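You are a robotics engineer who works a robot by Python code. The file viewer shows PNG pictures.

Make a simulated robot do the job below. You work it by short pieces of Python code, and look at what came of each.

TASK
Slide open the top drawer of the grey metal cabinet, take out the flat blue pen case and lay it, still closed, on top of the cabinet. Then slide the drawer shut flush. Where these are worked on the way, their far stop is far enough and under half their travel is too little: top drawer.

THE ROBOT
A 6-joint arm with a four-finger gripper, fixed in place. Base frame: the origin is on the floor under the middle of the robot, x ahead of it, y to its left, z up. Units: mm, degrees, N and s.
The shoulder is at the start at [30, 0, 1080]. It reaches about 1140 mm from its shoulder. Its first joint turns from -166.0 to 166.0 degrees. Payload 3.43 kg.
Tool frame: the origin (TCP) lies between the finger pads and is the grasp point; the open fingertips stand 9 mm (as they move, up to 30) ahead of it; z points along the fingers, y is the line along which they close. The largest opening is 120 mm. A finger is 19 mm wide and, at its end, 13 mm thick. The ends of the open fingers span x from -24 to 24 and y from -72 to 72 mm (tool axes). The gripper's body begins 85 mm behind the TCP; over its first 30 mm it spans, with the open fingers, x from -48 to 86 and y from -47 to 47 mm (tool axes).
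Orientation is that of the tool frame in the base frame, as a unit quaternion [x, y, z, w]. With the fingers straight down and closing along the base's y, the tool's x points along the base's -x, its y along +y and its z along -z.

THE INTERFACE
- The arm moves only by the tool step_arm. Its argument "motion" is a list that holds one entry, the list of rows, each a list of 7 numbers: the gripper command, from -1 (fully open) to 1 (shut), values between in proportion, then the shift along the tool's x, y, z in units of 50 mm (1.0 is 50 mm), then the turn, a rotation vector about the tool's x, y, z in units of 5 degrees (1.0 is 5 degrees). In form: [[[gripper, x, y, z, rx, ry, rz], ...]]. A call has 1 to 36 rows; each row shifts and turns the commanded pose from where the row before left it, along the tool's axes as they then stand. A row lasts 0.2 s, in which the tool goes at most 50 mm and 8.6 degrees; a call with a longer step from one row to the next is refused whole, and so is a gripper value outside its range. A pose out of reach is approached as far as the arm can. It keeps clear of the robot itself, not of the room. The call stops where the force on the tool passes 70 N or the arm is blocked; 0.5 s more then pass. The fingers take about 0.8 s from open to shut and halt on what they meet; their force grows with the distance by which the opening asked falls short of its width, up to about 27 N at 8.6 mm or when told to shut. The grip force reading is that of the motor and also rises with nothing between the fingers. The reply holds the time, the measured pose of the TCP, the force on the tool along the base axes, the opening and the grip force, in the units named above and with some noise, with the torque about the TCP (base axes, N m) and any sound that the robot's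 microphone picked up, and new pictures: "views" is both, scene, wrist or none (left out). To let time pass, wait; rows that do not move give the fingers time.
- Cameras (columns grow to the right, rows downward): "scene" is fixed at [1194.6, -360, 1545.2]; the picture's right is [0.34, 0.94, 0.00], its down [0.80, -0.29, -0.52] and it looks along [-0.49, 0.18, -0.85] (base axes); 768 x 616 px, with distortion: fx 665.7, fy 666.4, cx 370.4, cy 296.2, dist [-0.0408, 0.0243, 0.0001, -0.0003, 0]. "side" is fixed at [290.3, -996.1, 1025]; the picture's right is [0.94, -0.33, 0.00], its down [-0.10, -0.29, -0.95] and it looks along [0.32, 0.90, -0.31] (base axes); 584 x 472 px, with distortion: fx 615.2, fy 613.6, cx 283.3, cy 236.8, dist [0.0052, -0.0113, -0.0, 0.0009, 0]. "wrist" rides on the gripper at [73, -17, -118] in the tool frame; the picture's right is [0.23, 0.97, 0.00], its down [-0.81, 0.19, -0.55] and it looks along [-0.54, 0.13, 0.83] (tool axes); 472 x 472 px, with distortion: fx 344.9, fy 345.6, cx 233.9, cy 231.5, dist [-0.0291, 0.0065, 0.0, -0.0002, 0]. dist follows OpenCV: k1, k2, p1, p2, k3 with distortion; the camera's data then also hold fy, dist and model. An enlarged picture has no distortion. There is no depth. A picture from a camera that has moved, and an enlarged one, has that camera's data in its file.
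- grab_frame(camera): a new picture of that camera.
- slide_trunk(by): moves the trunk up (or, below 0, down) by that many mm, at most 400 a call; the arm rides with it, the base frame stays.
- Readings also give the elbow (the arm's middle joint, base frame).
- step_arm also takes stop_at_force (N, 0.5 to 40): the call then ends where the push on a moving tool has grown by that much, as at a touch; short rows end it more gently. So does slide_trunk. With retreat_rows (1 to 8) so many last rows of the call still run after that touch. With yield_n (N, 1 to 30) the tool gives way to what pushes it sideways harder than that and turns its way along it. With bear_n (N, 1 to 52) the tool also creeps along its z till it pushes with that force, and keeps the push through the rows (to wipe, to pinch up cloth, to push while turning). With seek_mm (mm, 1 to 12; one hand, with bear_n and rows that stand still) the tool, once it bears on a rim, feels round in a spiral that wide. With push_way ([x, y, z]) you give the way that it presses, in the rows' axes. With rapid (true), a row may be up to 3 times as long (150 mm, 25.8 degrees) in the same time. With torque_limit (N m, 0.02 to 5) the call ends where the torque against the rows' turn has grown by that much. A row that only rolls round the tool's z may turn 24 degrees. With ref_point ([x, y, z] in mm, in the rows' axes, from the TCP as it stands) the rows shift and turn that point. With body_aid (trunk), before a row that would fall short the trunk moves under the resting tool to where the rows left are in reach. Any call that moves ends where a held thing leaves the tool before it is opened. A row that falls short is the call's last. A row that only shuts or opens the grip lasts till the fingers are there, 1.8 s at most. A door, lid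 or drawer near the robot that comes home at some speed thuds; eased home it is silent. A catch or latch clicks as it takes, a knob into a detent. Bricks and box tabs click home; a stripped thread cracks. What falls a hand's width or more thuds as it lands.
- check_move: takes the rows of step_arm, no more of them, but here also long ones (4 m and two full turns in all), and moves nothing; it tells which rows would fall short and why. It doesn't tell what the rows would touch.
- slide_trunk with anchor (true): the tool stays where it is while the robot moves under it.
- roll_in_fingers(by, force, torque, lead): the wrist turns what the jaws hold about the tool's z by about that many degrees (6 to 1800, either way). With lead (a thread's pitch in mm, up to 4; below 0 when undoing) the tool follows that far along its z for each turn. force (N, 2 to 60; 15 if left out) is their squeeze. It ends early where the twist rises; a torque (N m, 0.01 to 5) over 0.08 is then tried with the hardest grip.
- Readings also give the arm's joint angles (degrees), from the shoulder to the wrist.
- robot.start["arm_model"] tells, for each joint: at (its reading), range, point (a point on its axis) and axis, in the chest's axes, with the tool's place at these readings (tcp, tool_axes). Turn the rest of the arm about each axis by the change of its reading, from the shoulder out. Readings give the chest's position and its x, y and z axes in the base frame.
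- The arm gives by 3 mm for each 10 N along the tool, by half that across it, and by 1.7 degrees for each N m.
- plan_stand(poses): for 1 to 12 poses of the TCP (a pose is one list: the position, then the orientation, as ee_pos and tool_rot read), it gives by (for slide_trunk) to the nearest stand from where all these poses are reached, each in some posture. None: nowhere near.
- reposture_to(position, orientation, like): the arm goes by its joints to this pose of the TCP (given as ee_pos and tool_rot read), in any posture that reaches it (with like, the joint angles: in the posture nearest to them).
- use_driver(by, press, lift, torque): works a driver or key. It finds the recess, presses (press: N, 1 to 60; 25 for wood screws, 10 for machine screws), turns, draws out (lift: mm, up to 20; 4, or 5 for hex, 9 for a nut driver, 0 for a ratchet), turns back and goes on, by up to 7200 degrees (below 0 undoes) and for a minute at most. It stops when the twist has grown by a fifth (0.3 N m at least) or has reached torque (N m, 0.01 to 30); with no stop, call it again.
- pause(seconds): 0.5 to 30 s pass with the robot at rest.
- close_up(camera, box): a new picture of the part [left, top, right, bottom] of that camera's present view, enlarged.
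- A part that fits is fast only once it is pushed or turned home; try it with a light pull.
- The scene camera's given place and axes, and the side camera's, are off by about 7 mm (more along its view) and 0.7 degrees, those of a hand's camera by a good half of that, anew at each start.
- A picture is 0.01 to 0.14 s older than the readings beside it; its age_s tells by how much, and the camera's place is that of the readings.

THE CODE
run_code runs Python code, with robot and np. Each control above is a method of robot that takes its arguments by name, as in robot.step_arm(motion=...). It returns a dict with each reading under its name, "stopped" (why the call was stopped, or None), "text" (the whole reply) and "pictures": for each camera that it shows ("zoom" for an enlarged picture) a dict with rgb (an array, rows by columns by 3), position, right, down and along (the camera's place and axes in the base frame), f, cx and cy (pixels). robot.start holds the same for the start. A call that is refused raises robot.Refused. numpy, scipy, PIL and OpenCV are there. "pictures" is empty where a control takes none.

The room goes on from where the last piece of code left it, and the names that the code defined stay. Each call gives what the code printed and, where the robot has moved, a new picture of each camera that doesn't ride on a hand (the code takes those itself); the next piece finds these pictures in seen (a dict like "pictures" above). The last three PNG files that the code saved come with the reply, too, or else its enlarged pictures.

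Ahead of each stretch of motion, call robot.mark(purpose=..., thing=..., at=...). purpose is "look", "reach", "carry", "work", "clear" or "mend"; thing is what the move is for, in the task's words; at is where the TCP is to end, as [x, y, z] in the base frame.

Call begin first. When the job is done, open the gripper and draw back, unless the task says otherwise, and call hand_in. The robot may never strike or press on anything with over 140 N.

Request:
begin()

```text
The code runs in /workdir/runs/start0.
t: 0.0
ee_pos: [548.1, 26.2, 943.6]
tool_rot: [0.0, 1.0, 0.0, -0.001]
ft_force: [0.4, -0.2, -1.5]
torque: [-0.03, 0.03, -0.03]
grip_width: 119.5
gripper_force: 0.0
joint angles: [-2.8, 21.3, 0.0, 136.6, 0.0, 89.9, 2.7]
elbow: [181.6, 7.8, 1467.9]
trunk travel left (down, up): [-67.0, 473.0]
chest position: [3.0, 1.6, 1079.9]
chest axes: [[1.0, 0.0004, -0.0026], [-0.0004, 1.0, -0.0007], [0.0026, 0.0007, 1.0]]
at 0 s; pictures: scene, side
```

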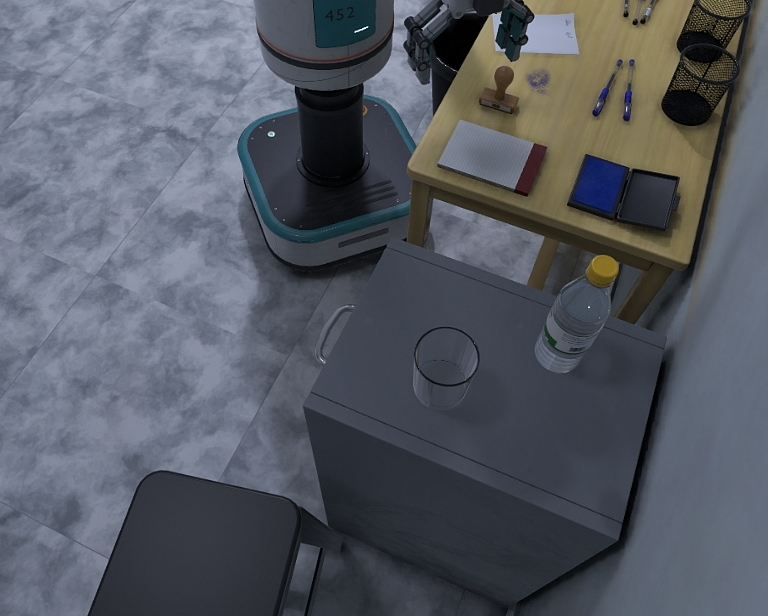

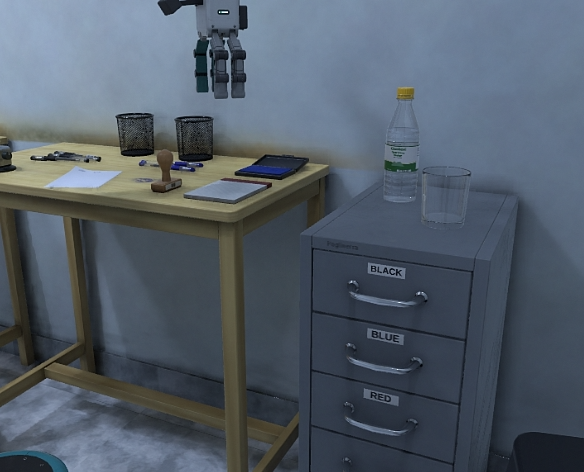

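```python
import cv2, json
from PIL import Image
print({k:(v if k not in('pictures',) else list(v.keys())) for k,v in robot.start.items()})
for k,p in robot.start['pictures'].items():
    print(k,{a:b for a,b in p.items() if a!='rgb'})
r=robot.close_up(camera='side',box=[280,140,540,400]); Image.fromarray(r['pictures']['zoom']['rgb']).save('a.png'); print(r['text'])
r2=robot.close_up(camera='scene',box=[290,220,680,560]); Image.fromarray(r2['pictures']['zoom']['rgb']).save('b.png'); print(r2['text'])
r3=robot.grab_frame(camera='wrist'); Image.fromarray(r3['pictures']['wrist']['rgb']).save('c.png'); print(r3['text'])
```

```text
{'stopped': None, 'text': 't: 0.0\nee_pos: [548.1, 26.2, 943.6]\ntool_rot: [0.0, 1.0, 0.0, -0.001]\nft_force: [0.4, -0.2, -1.5]\ntorque: [-0.03, 0.03, -0.03]\ngrip_width: 119.5\ngripper_force: 0.0\njoint angles: [-2.8, 21.3, 0.0, 136.6, 0.0, 89.9, 2.7]\nelbow: [181.6, 7.8, 1467.9]\ntrunk travel left (down, up): [-67.0, 473.0]\nchest position: [3.0, 1.6, 1079.9]\nchest axes: [[1.0, 0.0004, -0.0026], [-0.0004, 1.0, -0.0007], [0.0026, 0.0007, 1.0]]', 't': 0.0, 'ee_pos': [548.1, 26.2, 943.6], 'tool_rot': [0.0, 1.0, 0.0, -0.001], 'ft_force': [0.4, -0.2, -1.5], 'torque': [-0.03, 0.03, -0.03], 'grip_width': 119.5, 'gripper_force': 0.0, 'joint angles': [-2.8, 21.3, 0.0, 136.6, 0.0, 89.9, 2.7], 'elbow': [181.6, 7.8, 1467.9], 'trunk travel left (down, up)': [-67.0, 473.0], 'chest position': [3.0, 1.6, 1079.9], 'chest axes': [[1.0, 0.0004, -0.0026], [-0.0004, 1.0, -0.0007], [0.0026, 0.0007, 1.0]], 'pictures': ['scene', 'wrist', 'side'], 'arm_model': {'at': [-2.76, 21.33, 0.0, 136.57, -0.01, 89.91, 2.73], 'range': [[-164.0, 164.0], [-52.0, 84.0], [0.0, 0.0], [28.0, 167.0], [-164.0, 164.0], [-115.0, 115.0], [-172.0, 172.0]], 'point': [[27.6, -0.6, -174.2], [27.2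, -0.7, 0.8], [72.2, 1.4, 117.2], [177.3, 6.3, 388.7], [441.7, 19.1, 110.6], [541.6, 24.0, 110.8], [541.9, 24.0, 45.8]], 'axis': [[0.0026, 0.0007, -1.0], [0.0, 0.0, 0.0], [0.0, 0.0, 0.0], [0.0, 0.0, 0.0], [0.9988, 0.0481, 0.0027], [-0.0481, 0.9988, 0.0004], [0.0043, 0.0007, -1.0]], 'slides': [False, False, False, False, False, False, False], 'tcp': [542.6, 24.1, -132.2], 'tool_axes': [[-1.0, -0.0005, -0.0043], [-0.0005, 1.0, 0.0007], [0.0043, 0.0007, -1.0]]}}
scene {'position': array([1194.6, -360. , 1545.2]), 'right': array([0.3419, 0.9398, 0.    ]), 'down': array([ 0.8023, -0.2919, -0.5207]), 'along': array([-0.4893,  0.178 , -0.8537]), 'f': 665.7, 'cx': 370.4, 'cy': 296.2, 'fy': 666.4, 'dist': array([-0.0408,  0.0243,  0.0001, -0.0003,  0.    ]), 'model': 'radial', 'age_s': 0.034}
wrist {'position': array([ 475. ,    7. , 1059.6]), 'right': array([-2.321e-01,  9.727e-01, -4.000e-04]), 'down': array([0.8119, 0.1938, 0.5507]), 'along': array([ 0.5356,  0.1274, -0.8347]), 'f': 344.9, 'cx': 233.9, 'cy': 231.5, 'fy': 345.6, 'dist': array([-0.0291,  0.0065,  0.    , -0.0002,  0.    ]), 'model': 'radial', 'age_s': 0.041}
side {'position': array([ 290.3, -996.1, 1025. ]), 'right': array([ 0.9422, -0.3349,  0.    ]), 'down': array([-0.1026, -0.2886, -0.9519]), 'along': array([ 0.3188,  0.897 , -0.3063]), 'f': 615.2, 'cx': 283.3, 'cy': 236.8, 'fy': 613.6, 'dist': array([ 0.0052, -0.0113, -0.    ,  0.0009,  0.    ]), 'model': 'radial', 'age_s': 0.023}
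1.82 times; it has an f, cx and cy of its own
1.79 times; it has an f, cx and cy of its own
taken
at 0 s; pictures: a.png, b.png, c.png
```

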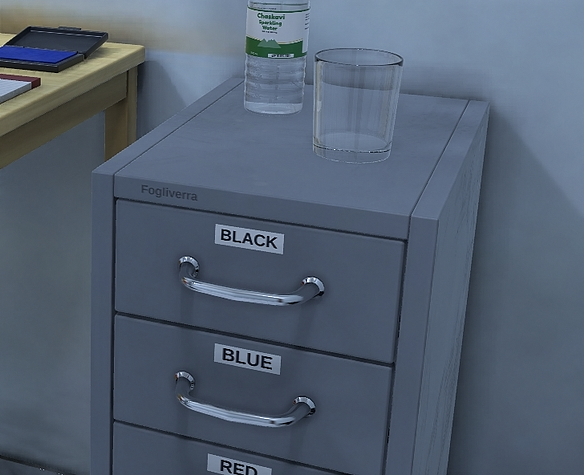

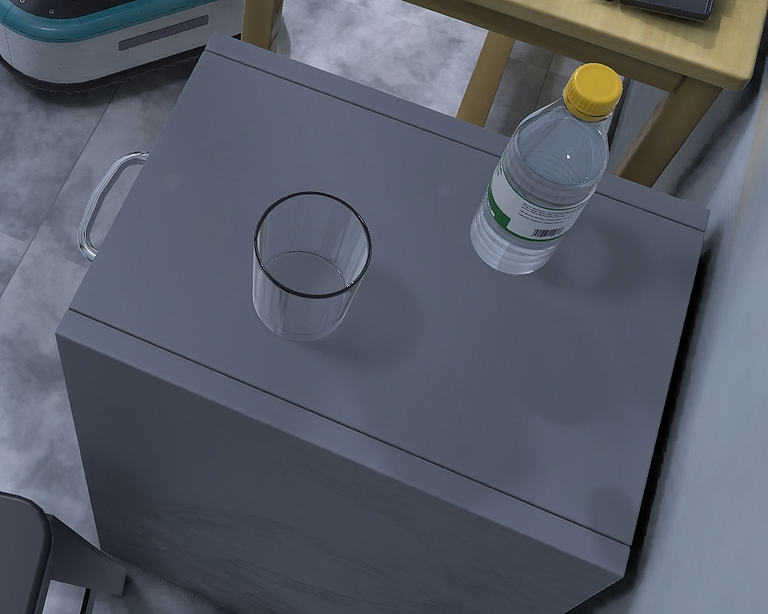

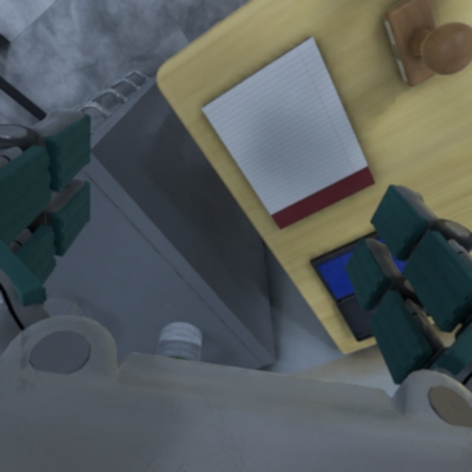

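```python
from scipy.spatial.transform import Rotation as Rot
np.set_printoptions(precision=2,suppress=True)
P=robot.start['pictures']
def ray(p,u,v):
    fx=p['f']; fy=p.get('fy',fx)
    d=p.get('dist',None)
    if d is not None and np.any(d):
        K=np.array([[fx,0,p['cx']],[0,fy,p['cy']],[0,0,1.]])
        x,y=cv2.undistortPoints(np.array([[[u,v]]],float),K,np.array(d,float))[0,0]
    else:
        x=(u-p['cx'])/fx; y=(v-p['cy'])/fy
    r=x*np.array(p['right'])+y*np.array(p['down'])+np.array(p['along'])
    return np.array(p['position'],float), r/np.linalg.norm(r)
def proj(p,X):
    X=np.array(X,float)-p['position']
    x=X@p['right']/(X@p['along']); y=X@p['down']/(X@p['along'])
    d=p.get('dist',None)
    if d is not None:
        r2=x*x+y*y; k=1+d[0]*r2+d[1]*r2*r2
        x,y=x*k+2*d[2]*x*y+d[3]*(r2+2*x*x), y*k+d[2]*(r2+2*y*y)+2*d[3]*x*y
    return np.array([p['cx']+p['f']*x,p['cy']+p.get('fy',p['f'])*y])
def tri(*obs):
    A=np.zeros((3,3));b=np.zeros(3);rs=[]
    for p,u,v in obs:
        o,d=ray(p,u,v);M=np.eye(3)-np.outer(d,d);A+=M;b+=M@o;rs.append((o,d))
    X=np.linalg.solve(A,b)
    return X,[round(float(np.linalg.norm(np.cross(X-o,d))),1) for o,d in rs]
def onz(p,u,v,z):
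    o,d=ray(p,u,v);return o+d*(z-o[2])/d[2]
zs=r['pictures']['zoom'];zc=r2['pictures']['zoom']
print({a:b for a,b in zs.items() if a!='rgb'})
print('FL',tri((zs,92,171),(zc,214,32)))
print('FR',tri((zs,438,220),(zc,56,333)))
print('BR',tri((zs,489,101),(zc,624,577)))
def zoom(cam,box,name=None):
    z=robot.close_up(camera=cam,box=box)['pictures']['zoom']
    if name: Image.fromarray(z['rgb']).save(name)
    return z
z1=zoom('side',[335,250,445,340],'a.png')
z2=zoom('scene',[295,285,405,375],'b.png')
z3=zoom('wrist',[60,50,180,170],'c.png')
```

```text
{'position': array([ 290.3, -996.1, 1025. ]), 'right': array([ 0.94, -0.33,  0.  ]), 'down': array([-0.1 , -0.29, -0.95]), 'along': array([ 0.32,  0.9 , -0.31]), 'f': 1121.2, 'cx': 61.4, 'cy': 176.7, 'age_s': 0.023}
FL (array([ 633.15, -120.3 ,  725.44]), [3.6, 3.6])
FR (array([ 846.49, -324.56,  723.14]), [6.5, 6.5])
BR (array([1141.  ,  -23.41,  724.08]), [4.7, 4.7])
at 0 s; pictures: a.png, b.png, c.png
```

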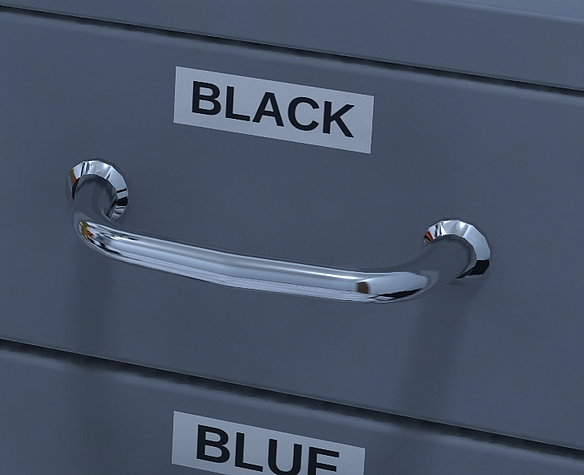

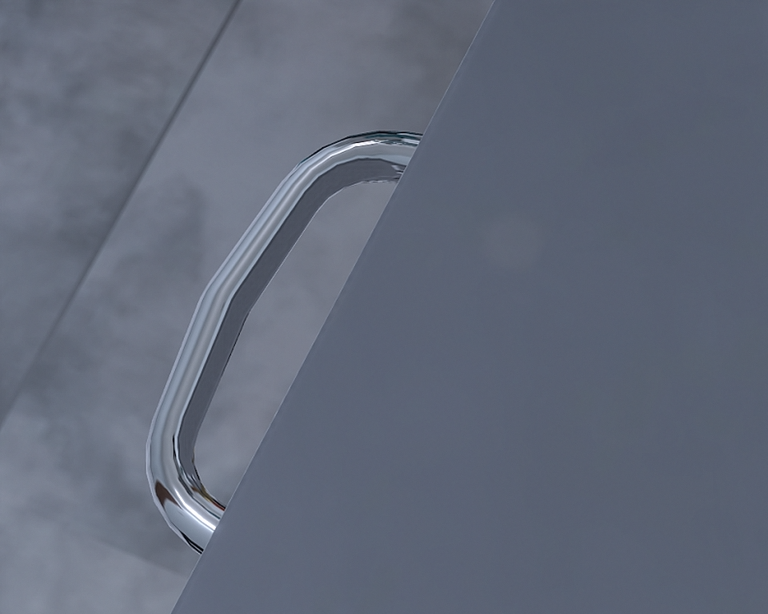

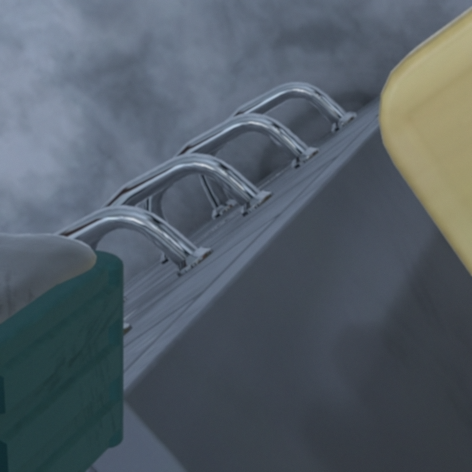

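```python
W0=r3['pictures']['wrist']
print('FL',tri((zs,92,171),(zc,214,32),(z3,124,400)))
print('FL sw',tri((zs,92,171),(z3,124,400)))
print('FL cw',tri((zc,214,32),(z3,124,400)))
print('BL cw',tri((zc,709,211),(W0,275,363)))
print('left rosette',tri((z1,99,190),(z3,196,261)))
for z in (724,):
  for n,uv in dict(FL=(214,32),FR=(56,333),BR=(624,577),BL=(709,211),glass=(300,294),bottle=(513,235)).items(): print(n,onz(zc,*uv,z))
  for n,uv in dict(FL=(92,171),FR=(438,220),BR=(489,101),glass=(351,150),bottle=(274,105)).items(): print(n,onz(zs,*uv,z))
print('handle mid',tri((z1,222,270),(z2,214,300)))
print('handle L',tri((z1,100,240),(z2,305,180)))
print('handle R',tri((z1,365,287),(z2,162,450)))
print('glass rim',tri((zs,359,57),(zc,313,244)))
print('bottle cap',tri((P['side'],405.5,88),(zc,597,81)))
# notebook corners
print('nb',tri((P['scene'],461,120),(W0,313,37),(P['side'],183,195)))
print('nb',tri((P['scene'],438,163),(W0,203,108),(P['side'],234,200)))
print('stool',tri((P['scene'],157,470),(P['side'],517,434)))
```

```text
FL (array([ 632.71, -113.6 ,  721.17]), [4.5, 7.4, 6.3])
FL sw (array([ 633.  , -107.22,  722.76]), [2.3, 2.3])
FL cw (array([ 632.11, -114.46,  713.88]), [5.6, 5.6])
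BL cw (array([926.41, 183.04, 715.61]), [0.7, 0.7])
left rosette (array([ 672.13, -136.54,  619.51]), [46.8, 46.8])
FL [ 636.03 -122.16  724.  ]
FR [ 852.05 -329.11  724.  ]
BR [1144.22  -27.15  724.  ]
BL [929.06 178.42 724.  ]
glass [ 884.71 -148.47  724.  ]
bottle [895.41  24.95 724.  ]
FL [ 634.81 -108.13  724.  ]
FR [ 844.21 -317.56  724.  ]
BR [1142.27  -15.16  724.  ]
glass [ 889.48 -128.68  724.  ]
bottle [908.45  48.77 724.  ]
handle mid (array([ 707.13, -254.24,  650.74]), [6.8, 6.8])
handle L (array([ 683.85, -224.85,  650.8 ]), [7.5, 7.5])
handle R (array([ 739.53, -276.76,  650.63]), [6.3, 6.3])
glass rim (array([ 883.58, -145.44,  814.53]), [4.9, 4.9])
bottle cap (array([894.7 ,  26.08, 937.68]), [2.3, 2.3])
nb (array([478.28,  65.15, 761.66]), [5.0, 5.1, 0.5])
nb (array([551.44,  -6.78, 761.57]), [5.6, 5.2, 1.8])
stool (array([ 785.55, -530.16,  574.08]), [38.7, 38.7])
at 0 s; pictures: none, as the robot has not moved
```

```python
from scipy.spatial.transform import Slerp
ang=np.radians(45.6)
nin=np.array([np.cos(ang),np.sin(ang),0]); left=np.array([-np.sin(ang),np.cos(ang),0]); ez=np.array([0,0,1.])
def Rhandle(tilt):
    t=np.radians(tilt); z=nin*np.cos(t)-ez*np.sin(t); x=left; y=np.cross(z,x)
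    return Rot.from_matrix(np.c_[x,y,z])
def gcmd(w): return float(np.clip(1-w/60.,-1,1))
last=robot.start
def cur(): return np.array(last['ee_pos'],float),Rot.from_quat(last['tool_rot'])
def rows_from(poses,p=None,R=None):
    if p is None: p,R=cur()
    rows=[]
    for q,S,g in poses:
        d=R.inv().apply(q-p)/50; w=np.degrees((R.inv()*S).as_rotvec())/5
        rows.append([float(g)]+[float(a) for a in d]+[float(a) for a in w]); p,R=np.array(q,float),S
    return rows
def bez(pts,s):
    pts=[np.array(a,float) for a in pts]
    while len(pts)>1: pts=[a*(1-s)+b*s for a,b in zip(pts[:-1],pts[1:])]
    return pts[0]
def ease(t,a=0.25):
    v=1/(1-a)
    if t<a: return v*t*t/(2*a)
    if t>1-a: return 1-v*(1-t)**2/(2*a)
    return v*(t-a/2)
def curve(ctrl,R0,R1,g0,g1,n,rot=(0,1),gr=(0,1)):
    ss=np.linspace(0,1,400); pts=np.array([bez(ctrl,s) for s in ss]); L=np.r_[0,np.cumsum(np.linalg.norm(np.diff(pts,axis=0),axis=1))]
    sl=Slerp([0,1],Rot.concatenate([R0,R1])); out=[]
    for i in range(1,n+1):
        e=ease(i/n); s=np.interp(e*L[-1],L,ss)
        er=float(np.clip((e-rot[0])/(rot[1]-rot[0]),0,1)); eg=float(np.clip((e-gr[0])/(gr[1]-gr[0]),0,1))
        out.append((bez(ctrl,s),sl(er),g0+(g1-g0)*eg))
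    return out
def stat(rows):
    a=np.array(rows); print(len(rows),'rows; max mm',np.linalg.norm(a[:,1:4],axis=1).max()*50,'max deg',np.linalg.norm(a[:,4:],axis=1).max()*5)
H=np.array([707,-250,648.]); RH=Rhandle(20); zH=RH.as_matrix()[:,2]
pre=H-90*zH
p0,R0=cur()
path1=curve([p0,[545,-200,935],pre-110*zH+[0,0,20],pre],R0,RH,-1,gcmd(56),18)
for q,S,g in path1: print(q,S.as_matrix()[:,2])
rows1=rows_from(path1); stat(rows1)
ext=path1+[(H,RH,0)]+[(H-nin*d,RH,0) for d in range(50,401,50)]
print(robot.check_move(motion=[rows_from(ext)])['text'])
print('stool',tri((P['scene'],297,503),(P['side'],517,434)))
zoom('side',[150,0,290,113],'a.png');
```

```text
[548.05  22.01 943.42] [ 0.    0.01 -1.  ]
[547.93   9.47 942.62] [ 0.01  0.04 -1.  ]
[547.9  -11.37 940.43] [ 0.04  0.08 -1.  ]
[548.19 -40.31 935.63] [ 0.07  0.15 -0.99]
[549.14 -75.91 926.92] [ 0.11  0.23 -0.97]
[ 550.84 -111.65  915.03] [ 0.16  0.3  -0.94]
[ 553.33 -146.3   900.33] [ 0.21  0.37 -0.91]
[ 556.69 -179.62  883.01] [ 0.26  0.44 -0.86]
[ 561.06 -211.4   863.18] [ 0.31  0.49 -0.81]
[ 566.59 -241.32  840.9 ] [ 0.36  0.54 -0.76]
[ 573.59 -268.91  816.18] [ 0.42  0.59 -0.69]
[ 582.48 -293.42  788.96] [ 0.47  0.62 -0.63]
[ 594.06 -313.36  759.17] [ 0.52  0.65 -0.56]
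[ 609.11 -325.39  728.12] [ 0.57  0.66 -0.48]
[ 624.72 -325.94  703.49] [ 0.61  0.67 -0.42]
[ 637.45 -319.48  688.27] [ 0.64  0.67 -0.38]
[ 645.25 -312.96  680.91] [ 0.65  0.67 -0.35]
[ 647.83 -310.42  678.78] [ 0.66  0.67 -0.34]
18 rows; max mm 37.71072815031724 max deg 6.028622753880609
would fall short: row 18, 19, 20, 21, 22, 23, 24, 25, 26, 27 (row 18: joint 2 at its end (1 is at the shoulder); short by 5.0 mm and 1.0 degrees; no clear posture reaches the last pose from here; it does with the tool turned by [-21.0, 21.0, 0.0] degrees about the base axes; with body_aid the robot looks for a place from which the rows are in reach)
stool (array([ 892.28, -372.63,  455.62]), [7.4, 7.4])
at 0 s; pictures: scene, side, a.png
```

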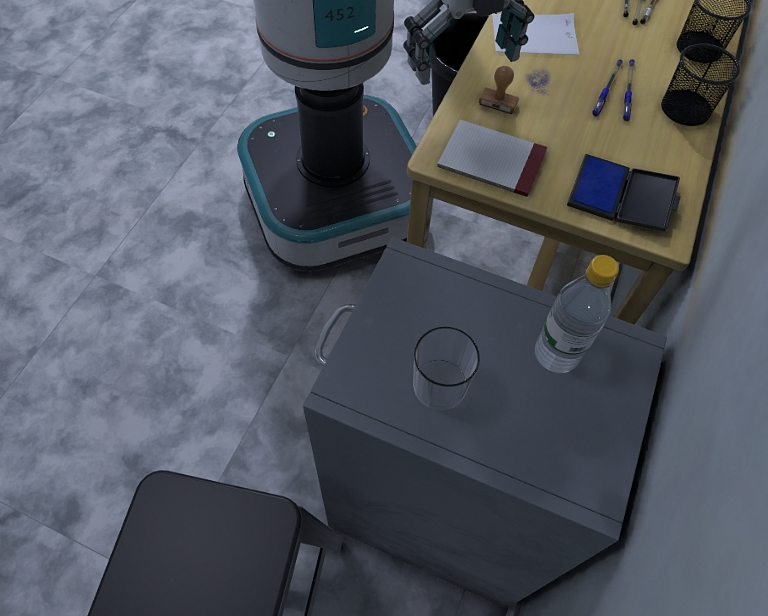

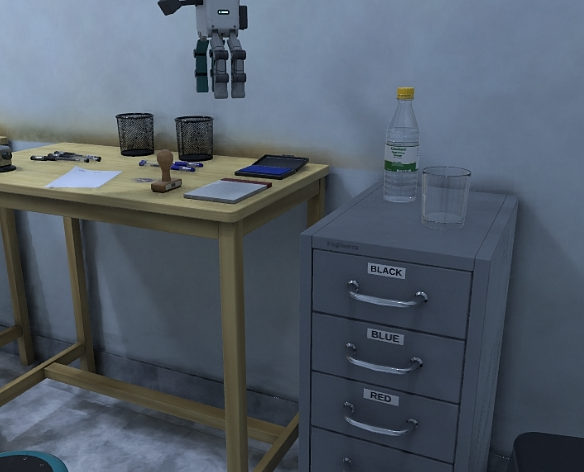

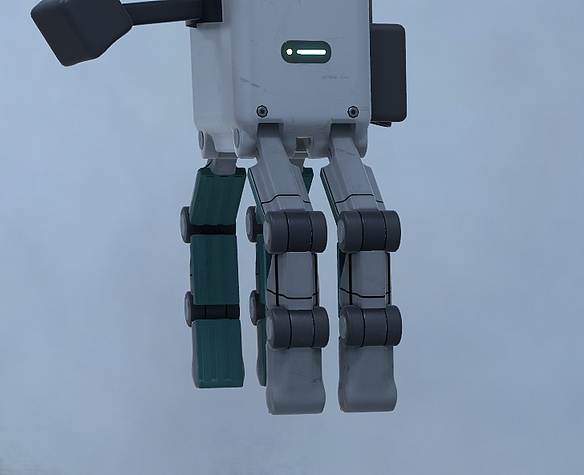

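```python
for tilt in (30,35,38,42):
    RH=Rhandle(tilt); zH=RH.as_matrix()[:,2]
    G=H-8*zH
    pre=H-90*zH
    path1=curve([p0,[545,-180,935],pre-90*zH+[0,0,20],pre],R0,RH,-1,gcmd(44),16)
    ext=path1+[(G,RH,0)]+[(G-nin*d,RH,0) for d in range(50,401,50)]
    print(tilt,robot.check_move(motion=[rows_from(ext)])['text'])
```

```text
30 would fall short: row 22, 23, 24, 25 (row 22: joint 2 at its end (1 is at the shoulder); short by 25.0 mm and 0.0 degrees; the last pose is in reach with the trunk moved by -50.0 mm; with body_aid the robot looks for a place from which the rows are in reach)
35 would fall short: row 25 (row 25: joint 2 at its end (1 is at the shoulder); short by 51.0 mm and 0.0 degrees; the last pose is in reach with the trunk moved by -50.0 mm; with body_aid the robot looks for a place from which the rows are in reach)
38 every row is in reach
42 every row is in reach
at 0 s; pictures: scene, side
```

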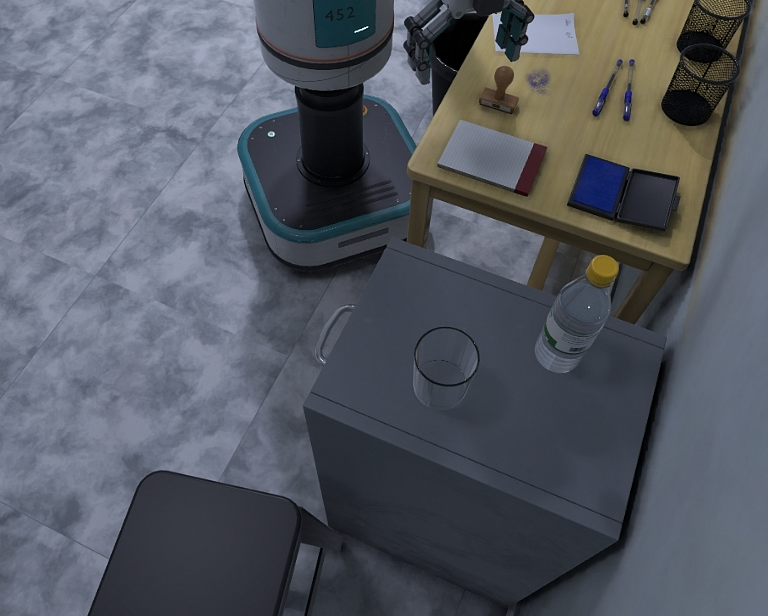

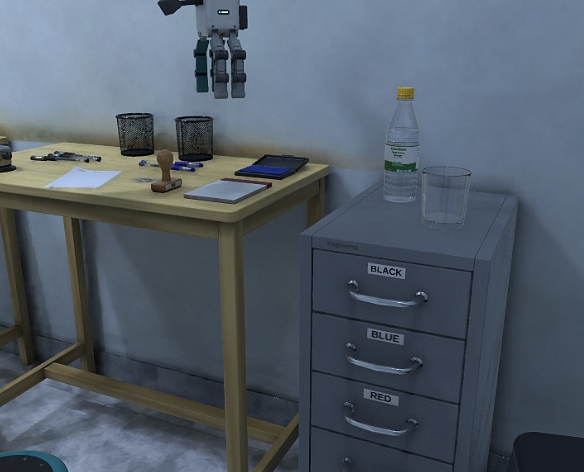

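```python
RH=Rhandle(36); zH=RH.as_matrix()[:,2]
pre=H-85*zH
path1=curve([p0,[545,-180,935],pre-90*zH+[0,0,10],pre],R0,RH,-1,gcmd(44),16)
rows1=rows_from(path1); stat(rows1)
robot.mark(purpose='reach',thing='handle of the top drawer',at=[float(a) for a in H-8*zH])
last=robot.step_arm(motion=[rows1],views='wrist'); print(last['text'])
W1=last['pictures']['wrist']; Image.fromarray(W1['rgb']).resize((944,944),Image.LANCZOS).save('a.png')
s1=zoom('side',[280,180,480,342],'b.png'); c1=zoom('scene',[200,230,400,390],'c.png')
```

```text
16 rows; max mm 39.59430449474911 max deg 5.738887049480423
t: 4.2
ee_pos: [658.4, -301.1, 697.4]
tool_rot: [0.336, 0.824, 0.422, 0.171]
ft_force: [-0.1, -0.3, 0.0]
torque: [0.02, 0.0, 0.0]
grip_width: 43.7
gripper_force: 0.0
joint angles: [42.1, 74.1, 0.0, 155.8, 54.2, 88.1, 1.3]
elbow: [325.7, -269.4, 1194.4]
joints allow a turn about the tool's z of: [170.0, -170.0]
trunk travel left (down, up): [-67.0, 473.0]
chest position: [3.3, -1.7, 1079.2]
chest axes: [[1.0, 0.0, -0.0031], [0.0, 1.0, 0.0017], [0.0031, -0.0017, 1.0]]
at 4 s; pictures: scene, side, a.png, b.png, c.png
```

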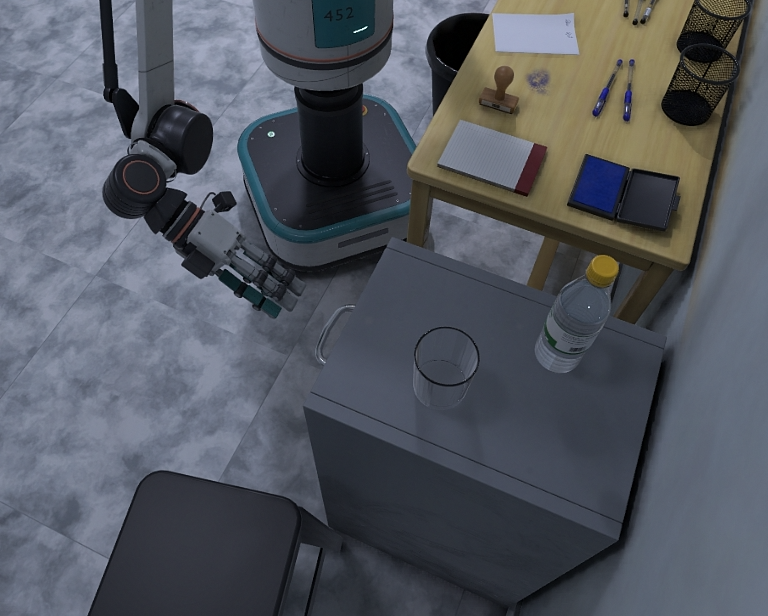

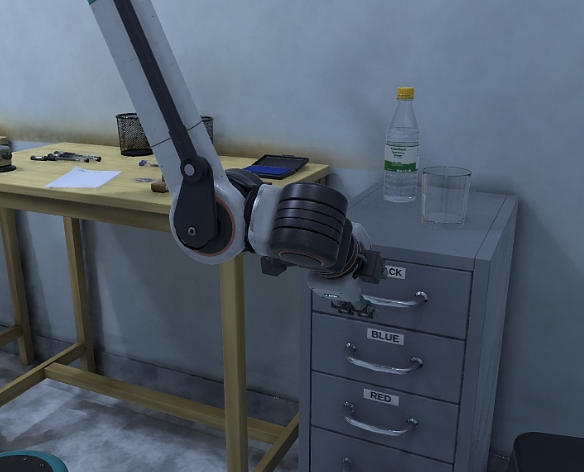

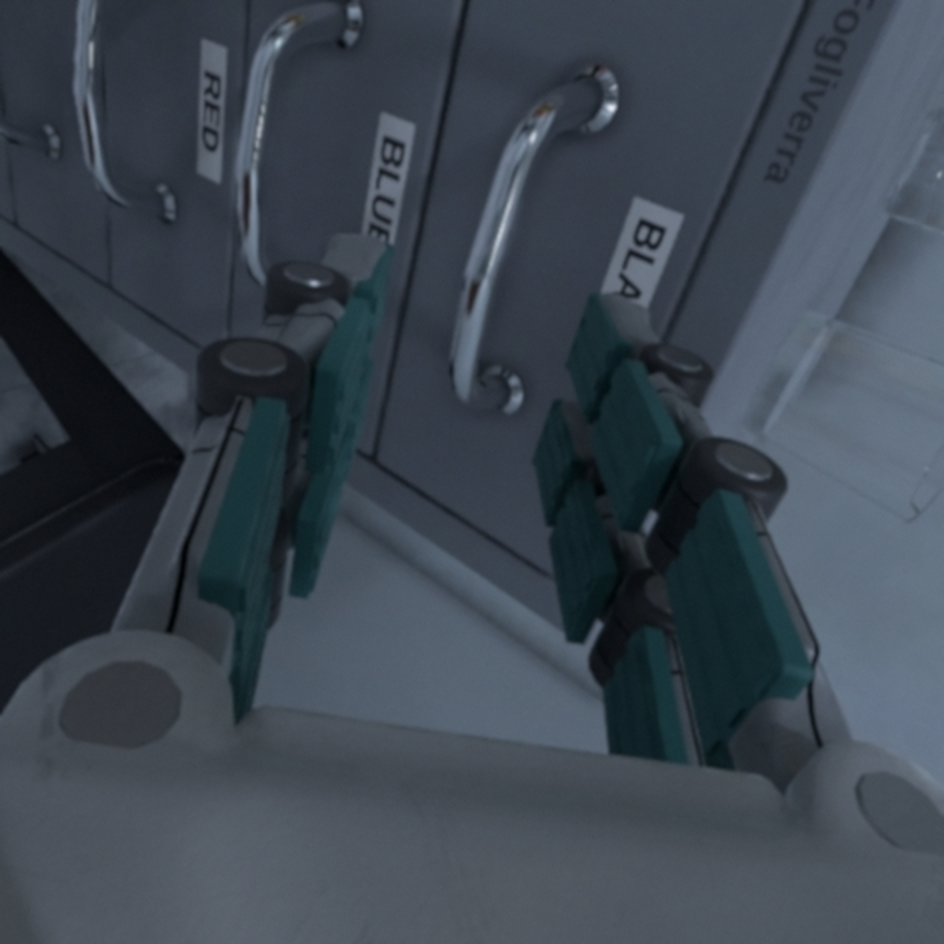

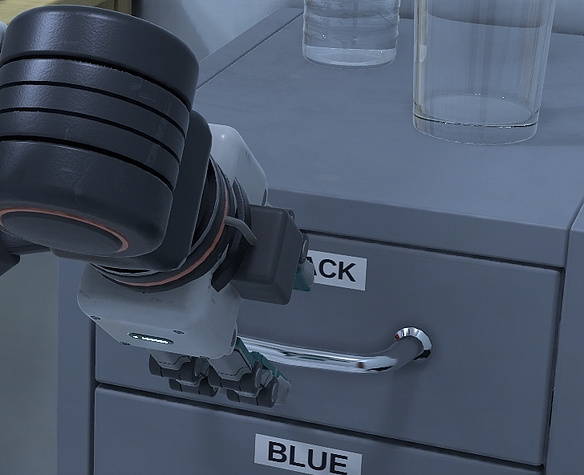

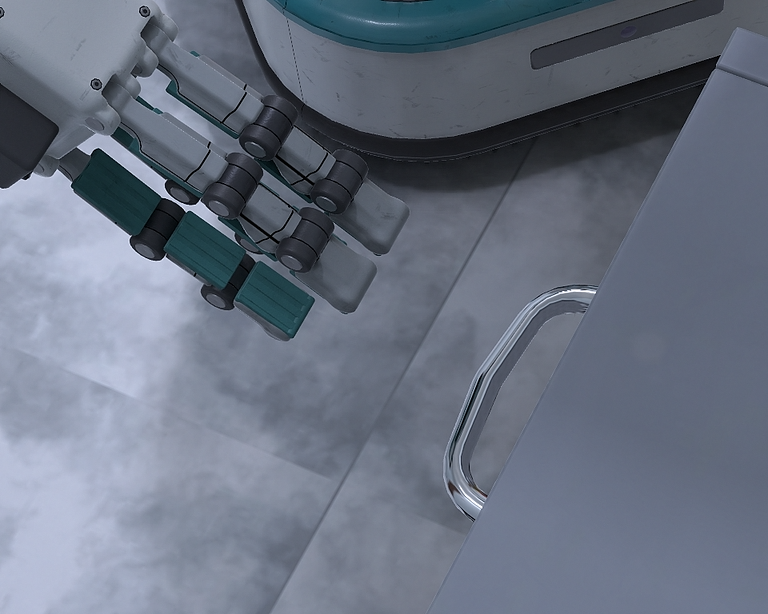

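```python
def w(u,v): return (W1,u/2-.25,v/2-.25)
p,R=cur()
def tl(X): return R.inv().apply(X-p)
for n,o in dict(Lros=[w(597,99),(z1,99,190)],Lros_ww=[w(597,99),(z3,124,328)],Rros=[w(497,390),(z1,457,250)],mid_ws=[w(478,277),(z1,222,270)],mid_wc=[w(478,277),(z2,214,300)],mid3=[w(478,277),(z2,214,300),(z1,222,270)],lab=[w(684,212),(z1,176,66)]).items():
    X,e=tri(*o); print(n,X,e,tl(X))
# finger tips on tool planes
for n,uv,x in [('up near',(592,293),24),('low near',(392,246),24),('up far',(553,400),-5)]:
    o,d=ray(*w(*uv)); o=tl(o); d=R.inv().apply(d); print(n,o+d*(x-o[0])/d[0])
for n,uv,y in [('low x-24',(291,338),-22),('low x-5',(315,301),-22)]:
    o,d=ray(c1,*uv); o=tl(o); d=R.inv().apply(d); print(n,o+d*(y-o[1])/d[1])
print(tl(W1['position']))
```

```text
Lros [ 700.94 -173.83  647.39] [1.1, 1.1] [ 58.38  30.02 127.27]
Lros_ww [ 677.35 -158.07  631.34] [31.9, 31.9] [ 86.25  13.91 132.47]
Rros [ 777.87 -251.01  645.25] [3.7, 3.7] [-50.57  27.58 127.21]
mid_ws [ 704.82 -245.02  649.48] [1.7, 1.7] [ 5.88  3.57 86.88]
mid_wc [ 707.48 -251.21  645.34] [7.1, 7.1] [-0.36 -1.28 87.21]
mid3 [ 706.03 -250.33  648.68] [5.4, 9.4, 5.0] [ 1.3   1.21 84.95]
lab [ 718.3  -187.92  688.58] [2.7, 2.7] [ 36.19  64.65 104.81]
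up near [24.   25.08 39.73]
low near [ 24.   -23.22  40.02]
up far [-5.   24.08 38.18]
low x-24 [-33.39 -22.    13.96]
low x-5 [-14.46 -22.    14.54]
[  72.93  -16.49 -119.22]
at 4 s; pictures: none, as the robot has not moved
```

```python
from scipy.optimize import least_squares
s0=zoom('side',[150,0,290,113])
pW1,RW1=cur()
def corr(pic,kind,x,pose=None):
    i={'scene':0,'side':1,'wrist':2}[kind]; t=x[6*i:6*i+3]; r_=x[6*i+3:6*i+6]
    A=np.c_[pic['right'],pic['down'],pic['along']]
    B=A@Rot.from_rotvec(np.radians(r_)).as_matrix()
    q=dict(pic); q['position']=pic['position']+A@t; q['right'],q['down'],q['along']=B.T
    return q
def ww(u,v): return ('wrist',W1,u/2-.25,v/2-.25)
pts={
 'FL':[('side',zs,92,171),('scene',zc,214,32),('wrist',z3,124,400)],
 'FR':[('side',zs,438,220),('scene',zc,56,333)],
 'BR':[('side',zs,489,101),('scene',zc,624,577)],
 'BL':[('scene',zc,709,211),('wrist',W0,275,363)],
 'Lros':[ww(597,99),('side',z1,99,190)],
 'Rros':[ww(497,390),('side',z1,457,250)],
 'mid':[ww(478,277),('scene',z2,214,300),('side',z1,222,270)],
 'lab':[ww(684,212),('side',z1,176,66)],
 'lab2':[ww(635,197),('side',z1,174,122)],
 'lab3':[ww(416,123),('side',z1,174,411)],
 'lab4':[ww(227,46),('side',zs,208,454)],
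 'drBR':[ww(375,457),('side',zs,394,365)],
 'nb1':[('scene',P['scene'],461,120),('wrist',W0,313,37),('side',P['side'],183,195)],
 'nb2':[('scene',P['scene'],438,163),('wrist',W0,203,108),('side',P['side'],234,200)],
 'glass':[('side',zs,359,57),('scene',zc,313,244)],
}
names=list(pts)
def known(zt):
    T1=lambda a:pW1+RW1.apply(a); T0=lambda a:p0+R0.apply(a)
    return [(T1([24,22,zt]),ww(592,293)),(T1([24,-22,zt]),ww(392,246)),(T1([-5,22,zt]),ww(553,400)),
     (T1([-24,-22,zt]),('scene',c1,291,338)),(T1([-5,-22,zt]),('scene',c1,315,301)),
     (T0([24,-72,9]),('side',s0,272,414)),(T0([-24,-72,9]),('side',s0,397,410)),(T0([24,60,9]),('side',s0,198,388)),(T0([5,60,9]),('side',s0,243,386))]
def res(x):
    out=[]
    for i in range(3):
        k=1 if i<2 else .55
        out+=list(x[6*i:6*i+3]/(k*np.array([5,5,9.])))+list(x[6*i+3:6*i+6]/(k*.5))
    out.append((x[18]-27)/3)
    def e(X,o,s=1.0):
        q=corr(o[1],o[0],x); d=np.linalg.norm(X-q['position'])
        return list((proj(q,X)-o[2:])/q['f']*d/s)
    for j,n in enumerate(names):
        for o in pts[n]: out+=e(x[19+3*j:22+3*j],o)
    for X,o in known(x[18]): out+=e(X,o,1.2)
    return np.array(out)
x0=np.r_[np.zeros(18),27,np.concatenate([tri(*[o[1:] for o in pts[n]])[0] for n in names])]
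sol=least_squares(res,x0,loss='soft_l1'); XC=sol.x
print(XC[:18].reshape(3,6),XC[18]); print(res(XC)[19:])
Q={n:XC[19+3*j:22+3*j] for j,n in enumerate(names)}
for n in names: print(n,Q[n],tl(Q[n]),'cab',round((Q[n]-Q['FL'])@nin,1),round((Q[n]-Q['FL'])@left,1))
```

```text
[[ 2.27  0.58 13.05 -0.02  0.52  0.63]
 [ 5.81  2.17 -1.52 -0.08 -0.03  0.53]
 [-0.45  4.37 -1.84 -0.33 -0.11 -0.16]] 25.315645669968713
[-0.13  0.49  0.65 -0.27 -0.54  0.15 -0.21 -0.1  -0.1   0.22 -0.13 -0.06
 -0.06  0.13  0.03 -0.02 -0.03 -0.02 -0.86 -0.27  0.21 -1.18  0.98  0.28
 -0.18  1.02 -0.05 -0.47 -0.01 -0.87  2.31  0.16 -0.   -0.   -0.   -0.01
 -0.11 -0.03  0.01 -0.12  0.02  0.02 -0.02  0.03  0.03  0.03 -0.05  0.03
  0.11  0.05 -0.04  0.1  -0.36  0.31  0.3   0.09 -0.07 -0.2  -0.11  0.16
 -0.12  0.54 -0.78  0.04 -0.16 -0.1  -0.06  0.19 -0.17 -0.38  0.78 -0.16
 -0.06  0.51  0.38  0.2  -0.12 -0.28  0.51  0.15  0.13 -0.12  0.17 -0.15
 -0.02  0.01]
FL [ 639.7  -109.99  719.45] [146.93  90.03  87.56] cab 0.0 0.0
FR [ 850.35 -318.92  717.18] [-149.76   87.25   86.69] cab -1.9 -296.7
BR [1144.78  -22.51  717.08] [-153.34  331.58  425.56] cab 415.9 -299.7
BL [934.14 183.76 719.35] [141.48 333.24 424.9 ] cab 415.9 -4.8
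Lros [ 706.39 -174.74  644.26] [ 53.84  29.33 131.65] cab 0.4 -93.0
Rros [ 781.24 -256.    643.53] [-56.48  25.48 127.22] cab -5.3 -203.3
mid [ 712.73 -246.37  644.95] [-0.74  2.58 93.23] cab -46.3 -147.6
lab [ 722.23 -191.33  686.93] [ 31.    63.5  106.02] cab -0.4 -115.9
lab2 [ 721.14 -193.4   670.09] [ 30.3   48.53 114.06] cab -2.6 -116.5
lab3 [ 723.86 -194.89  574.79] [ 27.14 -28.27 170.47] cab -1.8 -119.5
lab4 [ 721.73 -193.47  461.9 ] [  29.46 -120.1   236.14] cab -2.3 -117.0
drBR [ 835.08 -301.37  584.51] [-126.81  -19.28  165.86] cab -0.0 -273.5
nb1 [484.98  71.65 757.26] [384.6  133.14  83.42] cab 21.5 237.6
nb2 [558.72  -2.03 758.4 ] [280.36 133.51  81.67] cab 20.5 133.4
glass [ 889.31 -141.2   809.83] [-53.3  252.56 157.79] cab 152.3 -200.2
at 4 s; pictures: 020_zoom.png
```

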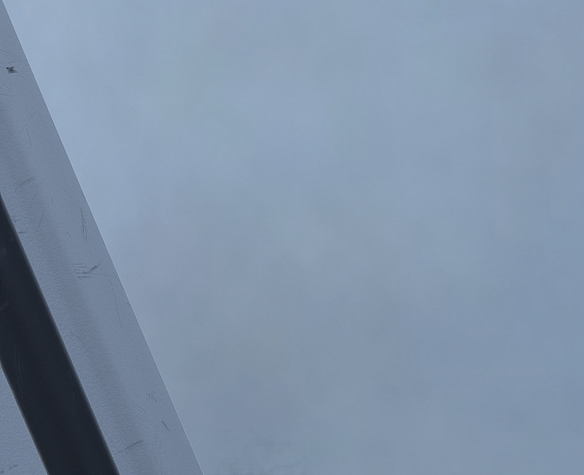

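```python
ang=np.radians(45.1)
nin=np.array([np.cos(ang),np.sin(ang),0]); left=np.array([-np.sin(ang),np.cos(ang),0])
RH=Rhandle(36); zH=RH.as_matrix()[:,2]
H=Q['mid'].copy(); G=H-5*zH
p,R=cur()
path=curve([p,G-35*zH,G],R,RH,gcmd(44),gcmd(38),7)
rows=rows_from(path); stat(rows)
rows+=[[1,0,0,0,0,0,0],[1,0,0,0,0,0,0]]
robot.mark(purpose='reach',thing='handle of the top drawer',at=[float(a) for a in G])
last=robot.step_arm(motion=[rows],views='wrist'); print(last['text'])
W2=last['pictures']['wrist']; Image.fromarray(W2['rgb']).resize((944,944),Image.LANCZOS).save('a.png')
c2=zoom('scene',[230,240,400,376],'c.png')
```

```text
7 rows; max mm 16.814627696685314 max deg 0.11889768364752981
t: 6.8
ee_pos: [709.0, -248.7, 650.8]
tool_rot: [0.338, 0.824, 0.421, 0.174]
ft_force: [0.8, 1.1, 3.5]
mean force: [0.61, 0.71, 3.11]
torque: [0.09, 0.0, 0.0]
grip_width: 12.1
gripper_force: 27.1
joint angles: [35.8, 80.5, 0.0, 156.6, 54.0, 82.5, 5.1]
elbow: [362.7, -243.2, 1145.2]
joints allow a turn about the tool's z of: [160.0, -170.0]
trunk travel left (down, up): [-67.0, 473.0]
chest position: [3.5, -1.3, 1079.2]
chest axes: [[1.0, 0.0001, -0.0033], [-0.0001, 1.0, 0.0013], [0.0033, -0.0013, 1.0]]
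at 7 s; pictures: scene, side, a.png, c.png
```

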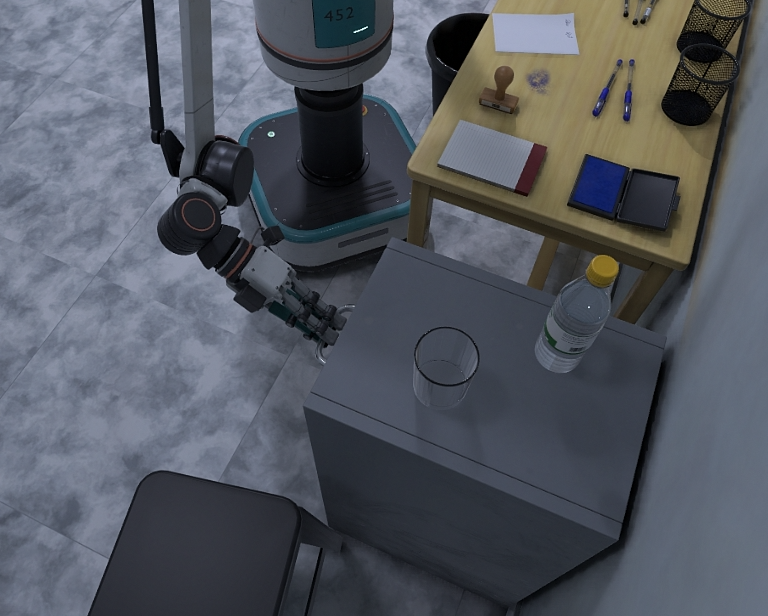

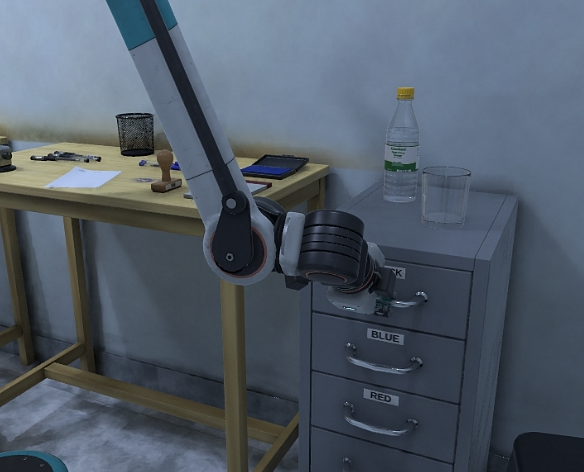

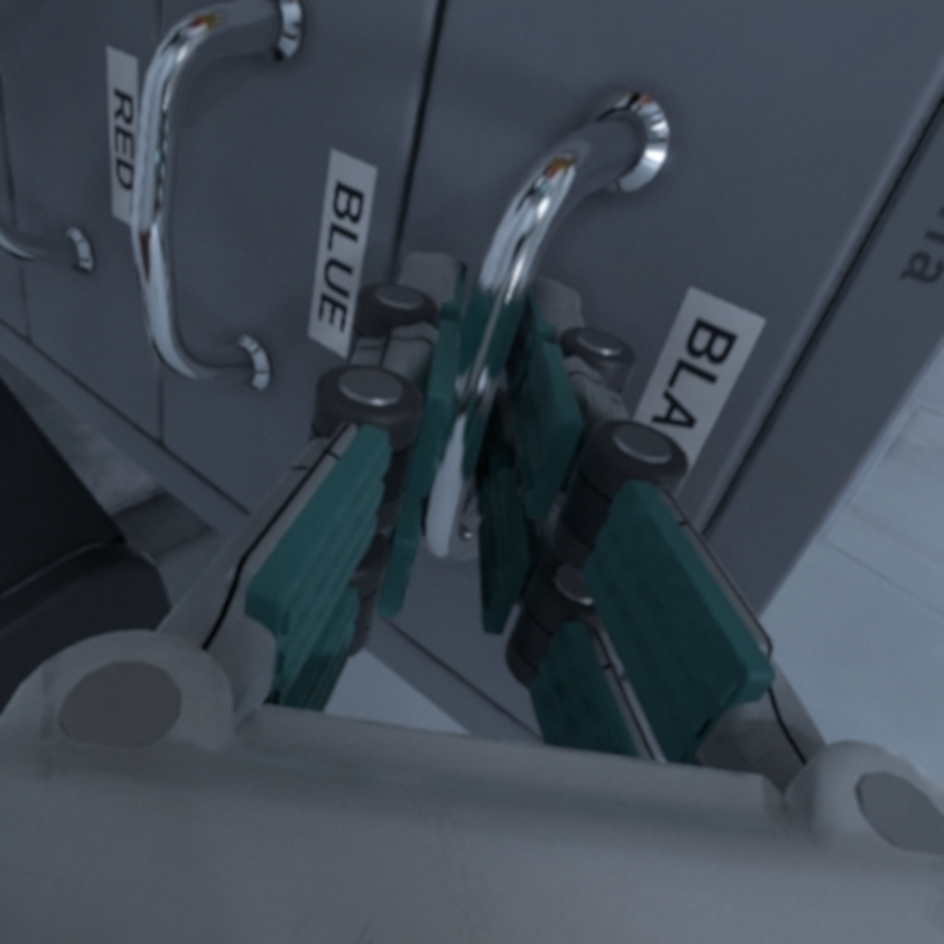

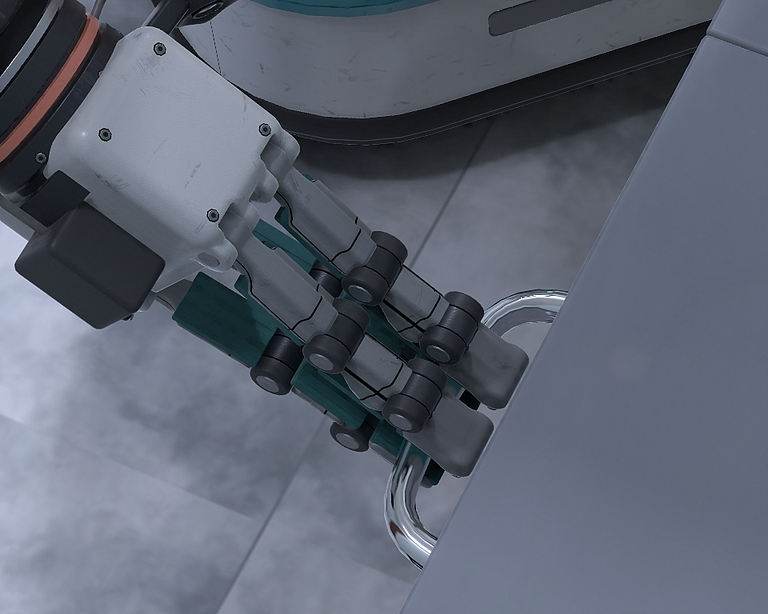

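```python
Gc,RGc=cur()
robot.mark(purpose='work',thing='top drawer',at=[float(a) for a in Gc-190*nin])
path=curve([Gc,Gc-190*nin],RGc,RGc,1,1,16)
rows=rows_from(path); stat(rows)
last=robot.step_arm(motion=[rows],views='wrist',yield_n=8); print(last['text'])
W3=last['pictures']['wrist']; Image.fromarray(W3['rgb']).resize((944,944),Image.LANCZOS).save('a.png')
c3=zoom('scene',[160,180,430,396],'c.png')
p,R=cur(); print((p-Gc)@nin,(p-Gc)@left)
```

```text
16 rows; max mm 15.833333333333385 max deg 6.361109362927035e-15
t: 10.3
ee_pos: [575.6, -383.0, 651.2]
tool_rot: [0.34, 0.823, 0.42, 0.174]
ft_force: [5.7, -1.8, 2.1]
torque: [0.17, -0.07, 0.05]
grip_width: 12.1
gripper_force: 27.2
joint angles: [52.2, 80.2, 0.0, 157.1, 54.0, 95.8, -4.6]
elbow: [279.1, -324.0, 1150.7]
joints allow a turn about the tool's z of: [170.0, -160.0]
trunk travel left (down, up): [-67.0, 473.0]
chest position: [3.3, -1.7, 1077.8]
chest axes: [[1.0, 0.0, -0.0029], [0.0, 1.0, 0.0023], [0.0029, -0.0023, 1.0]]
-189.29330773494024 -0.3060175896947416
at 10 s; pictures: scene, side, a.png, c.png
```

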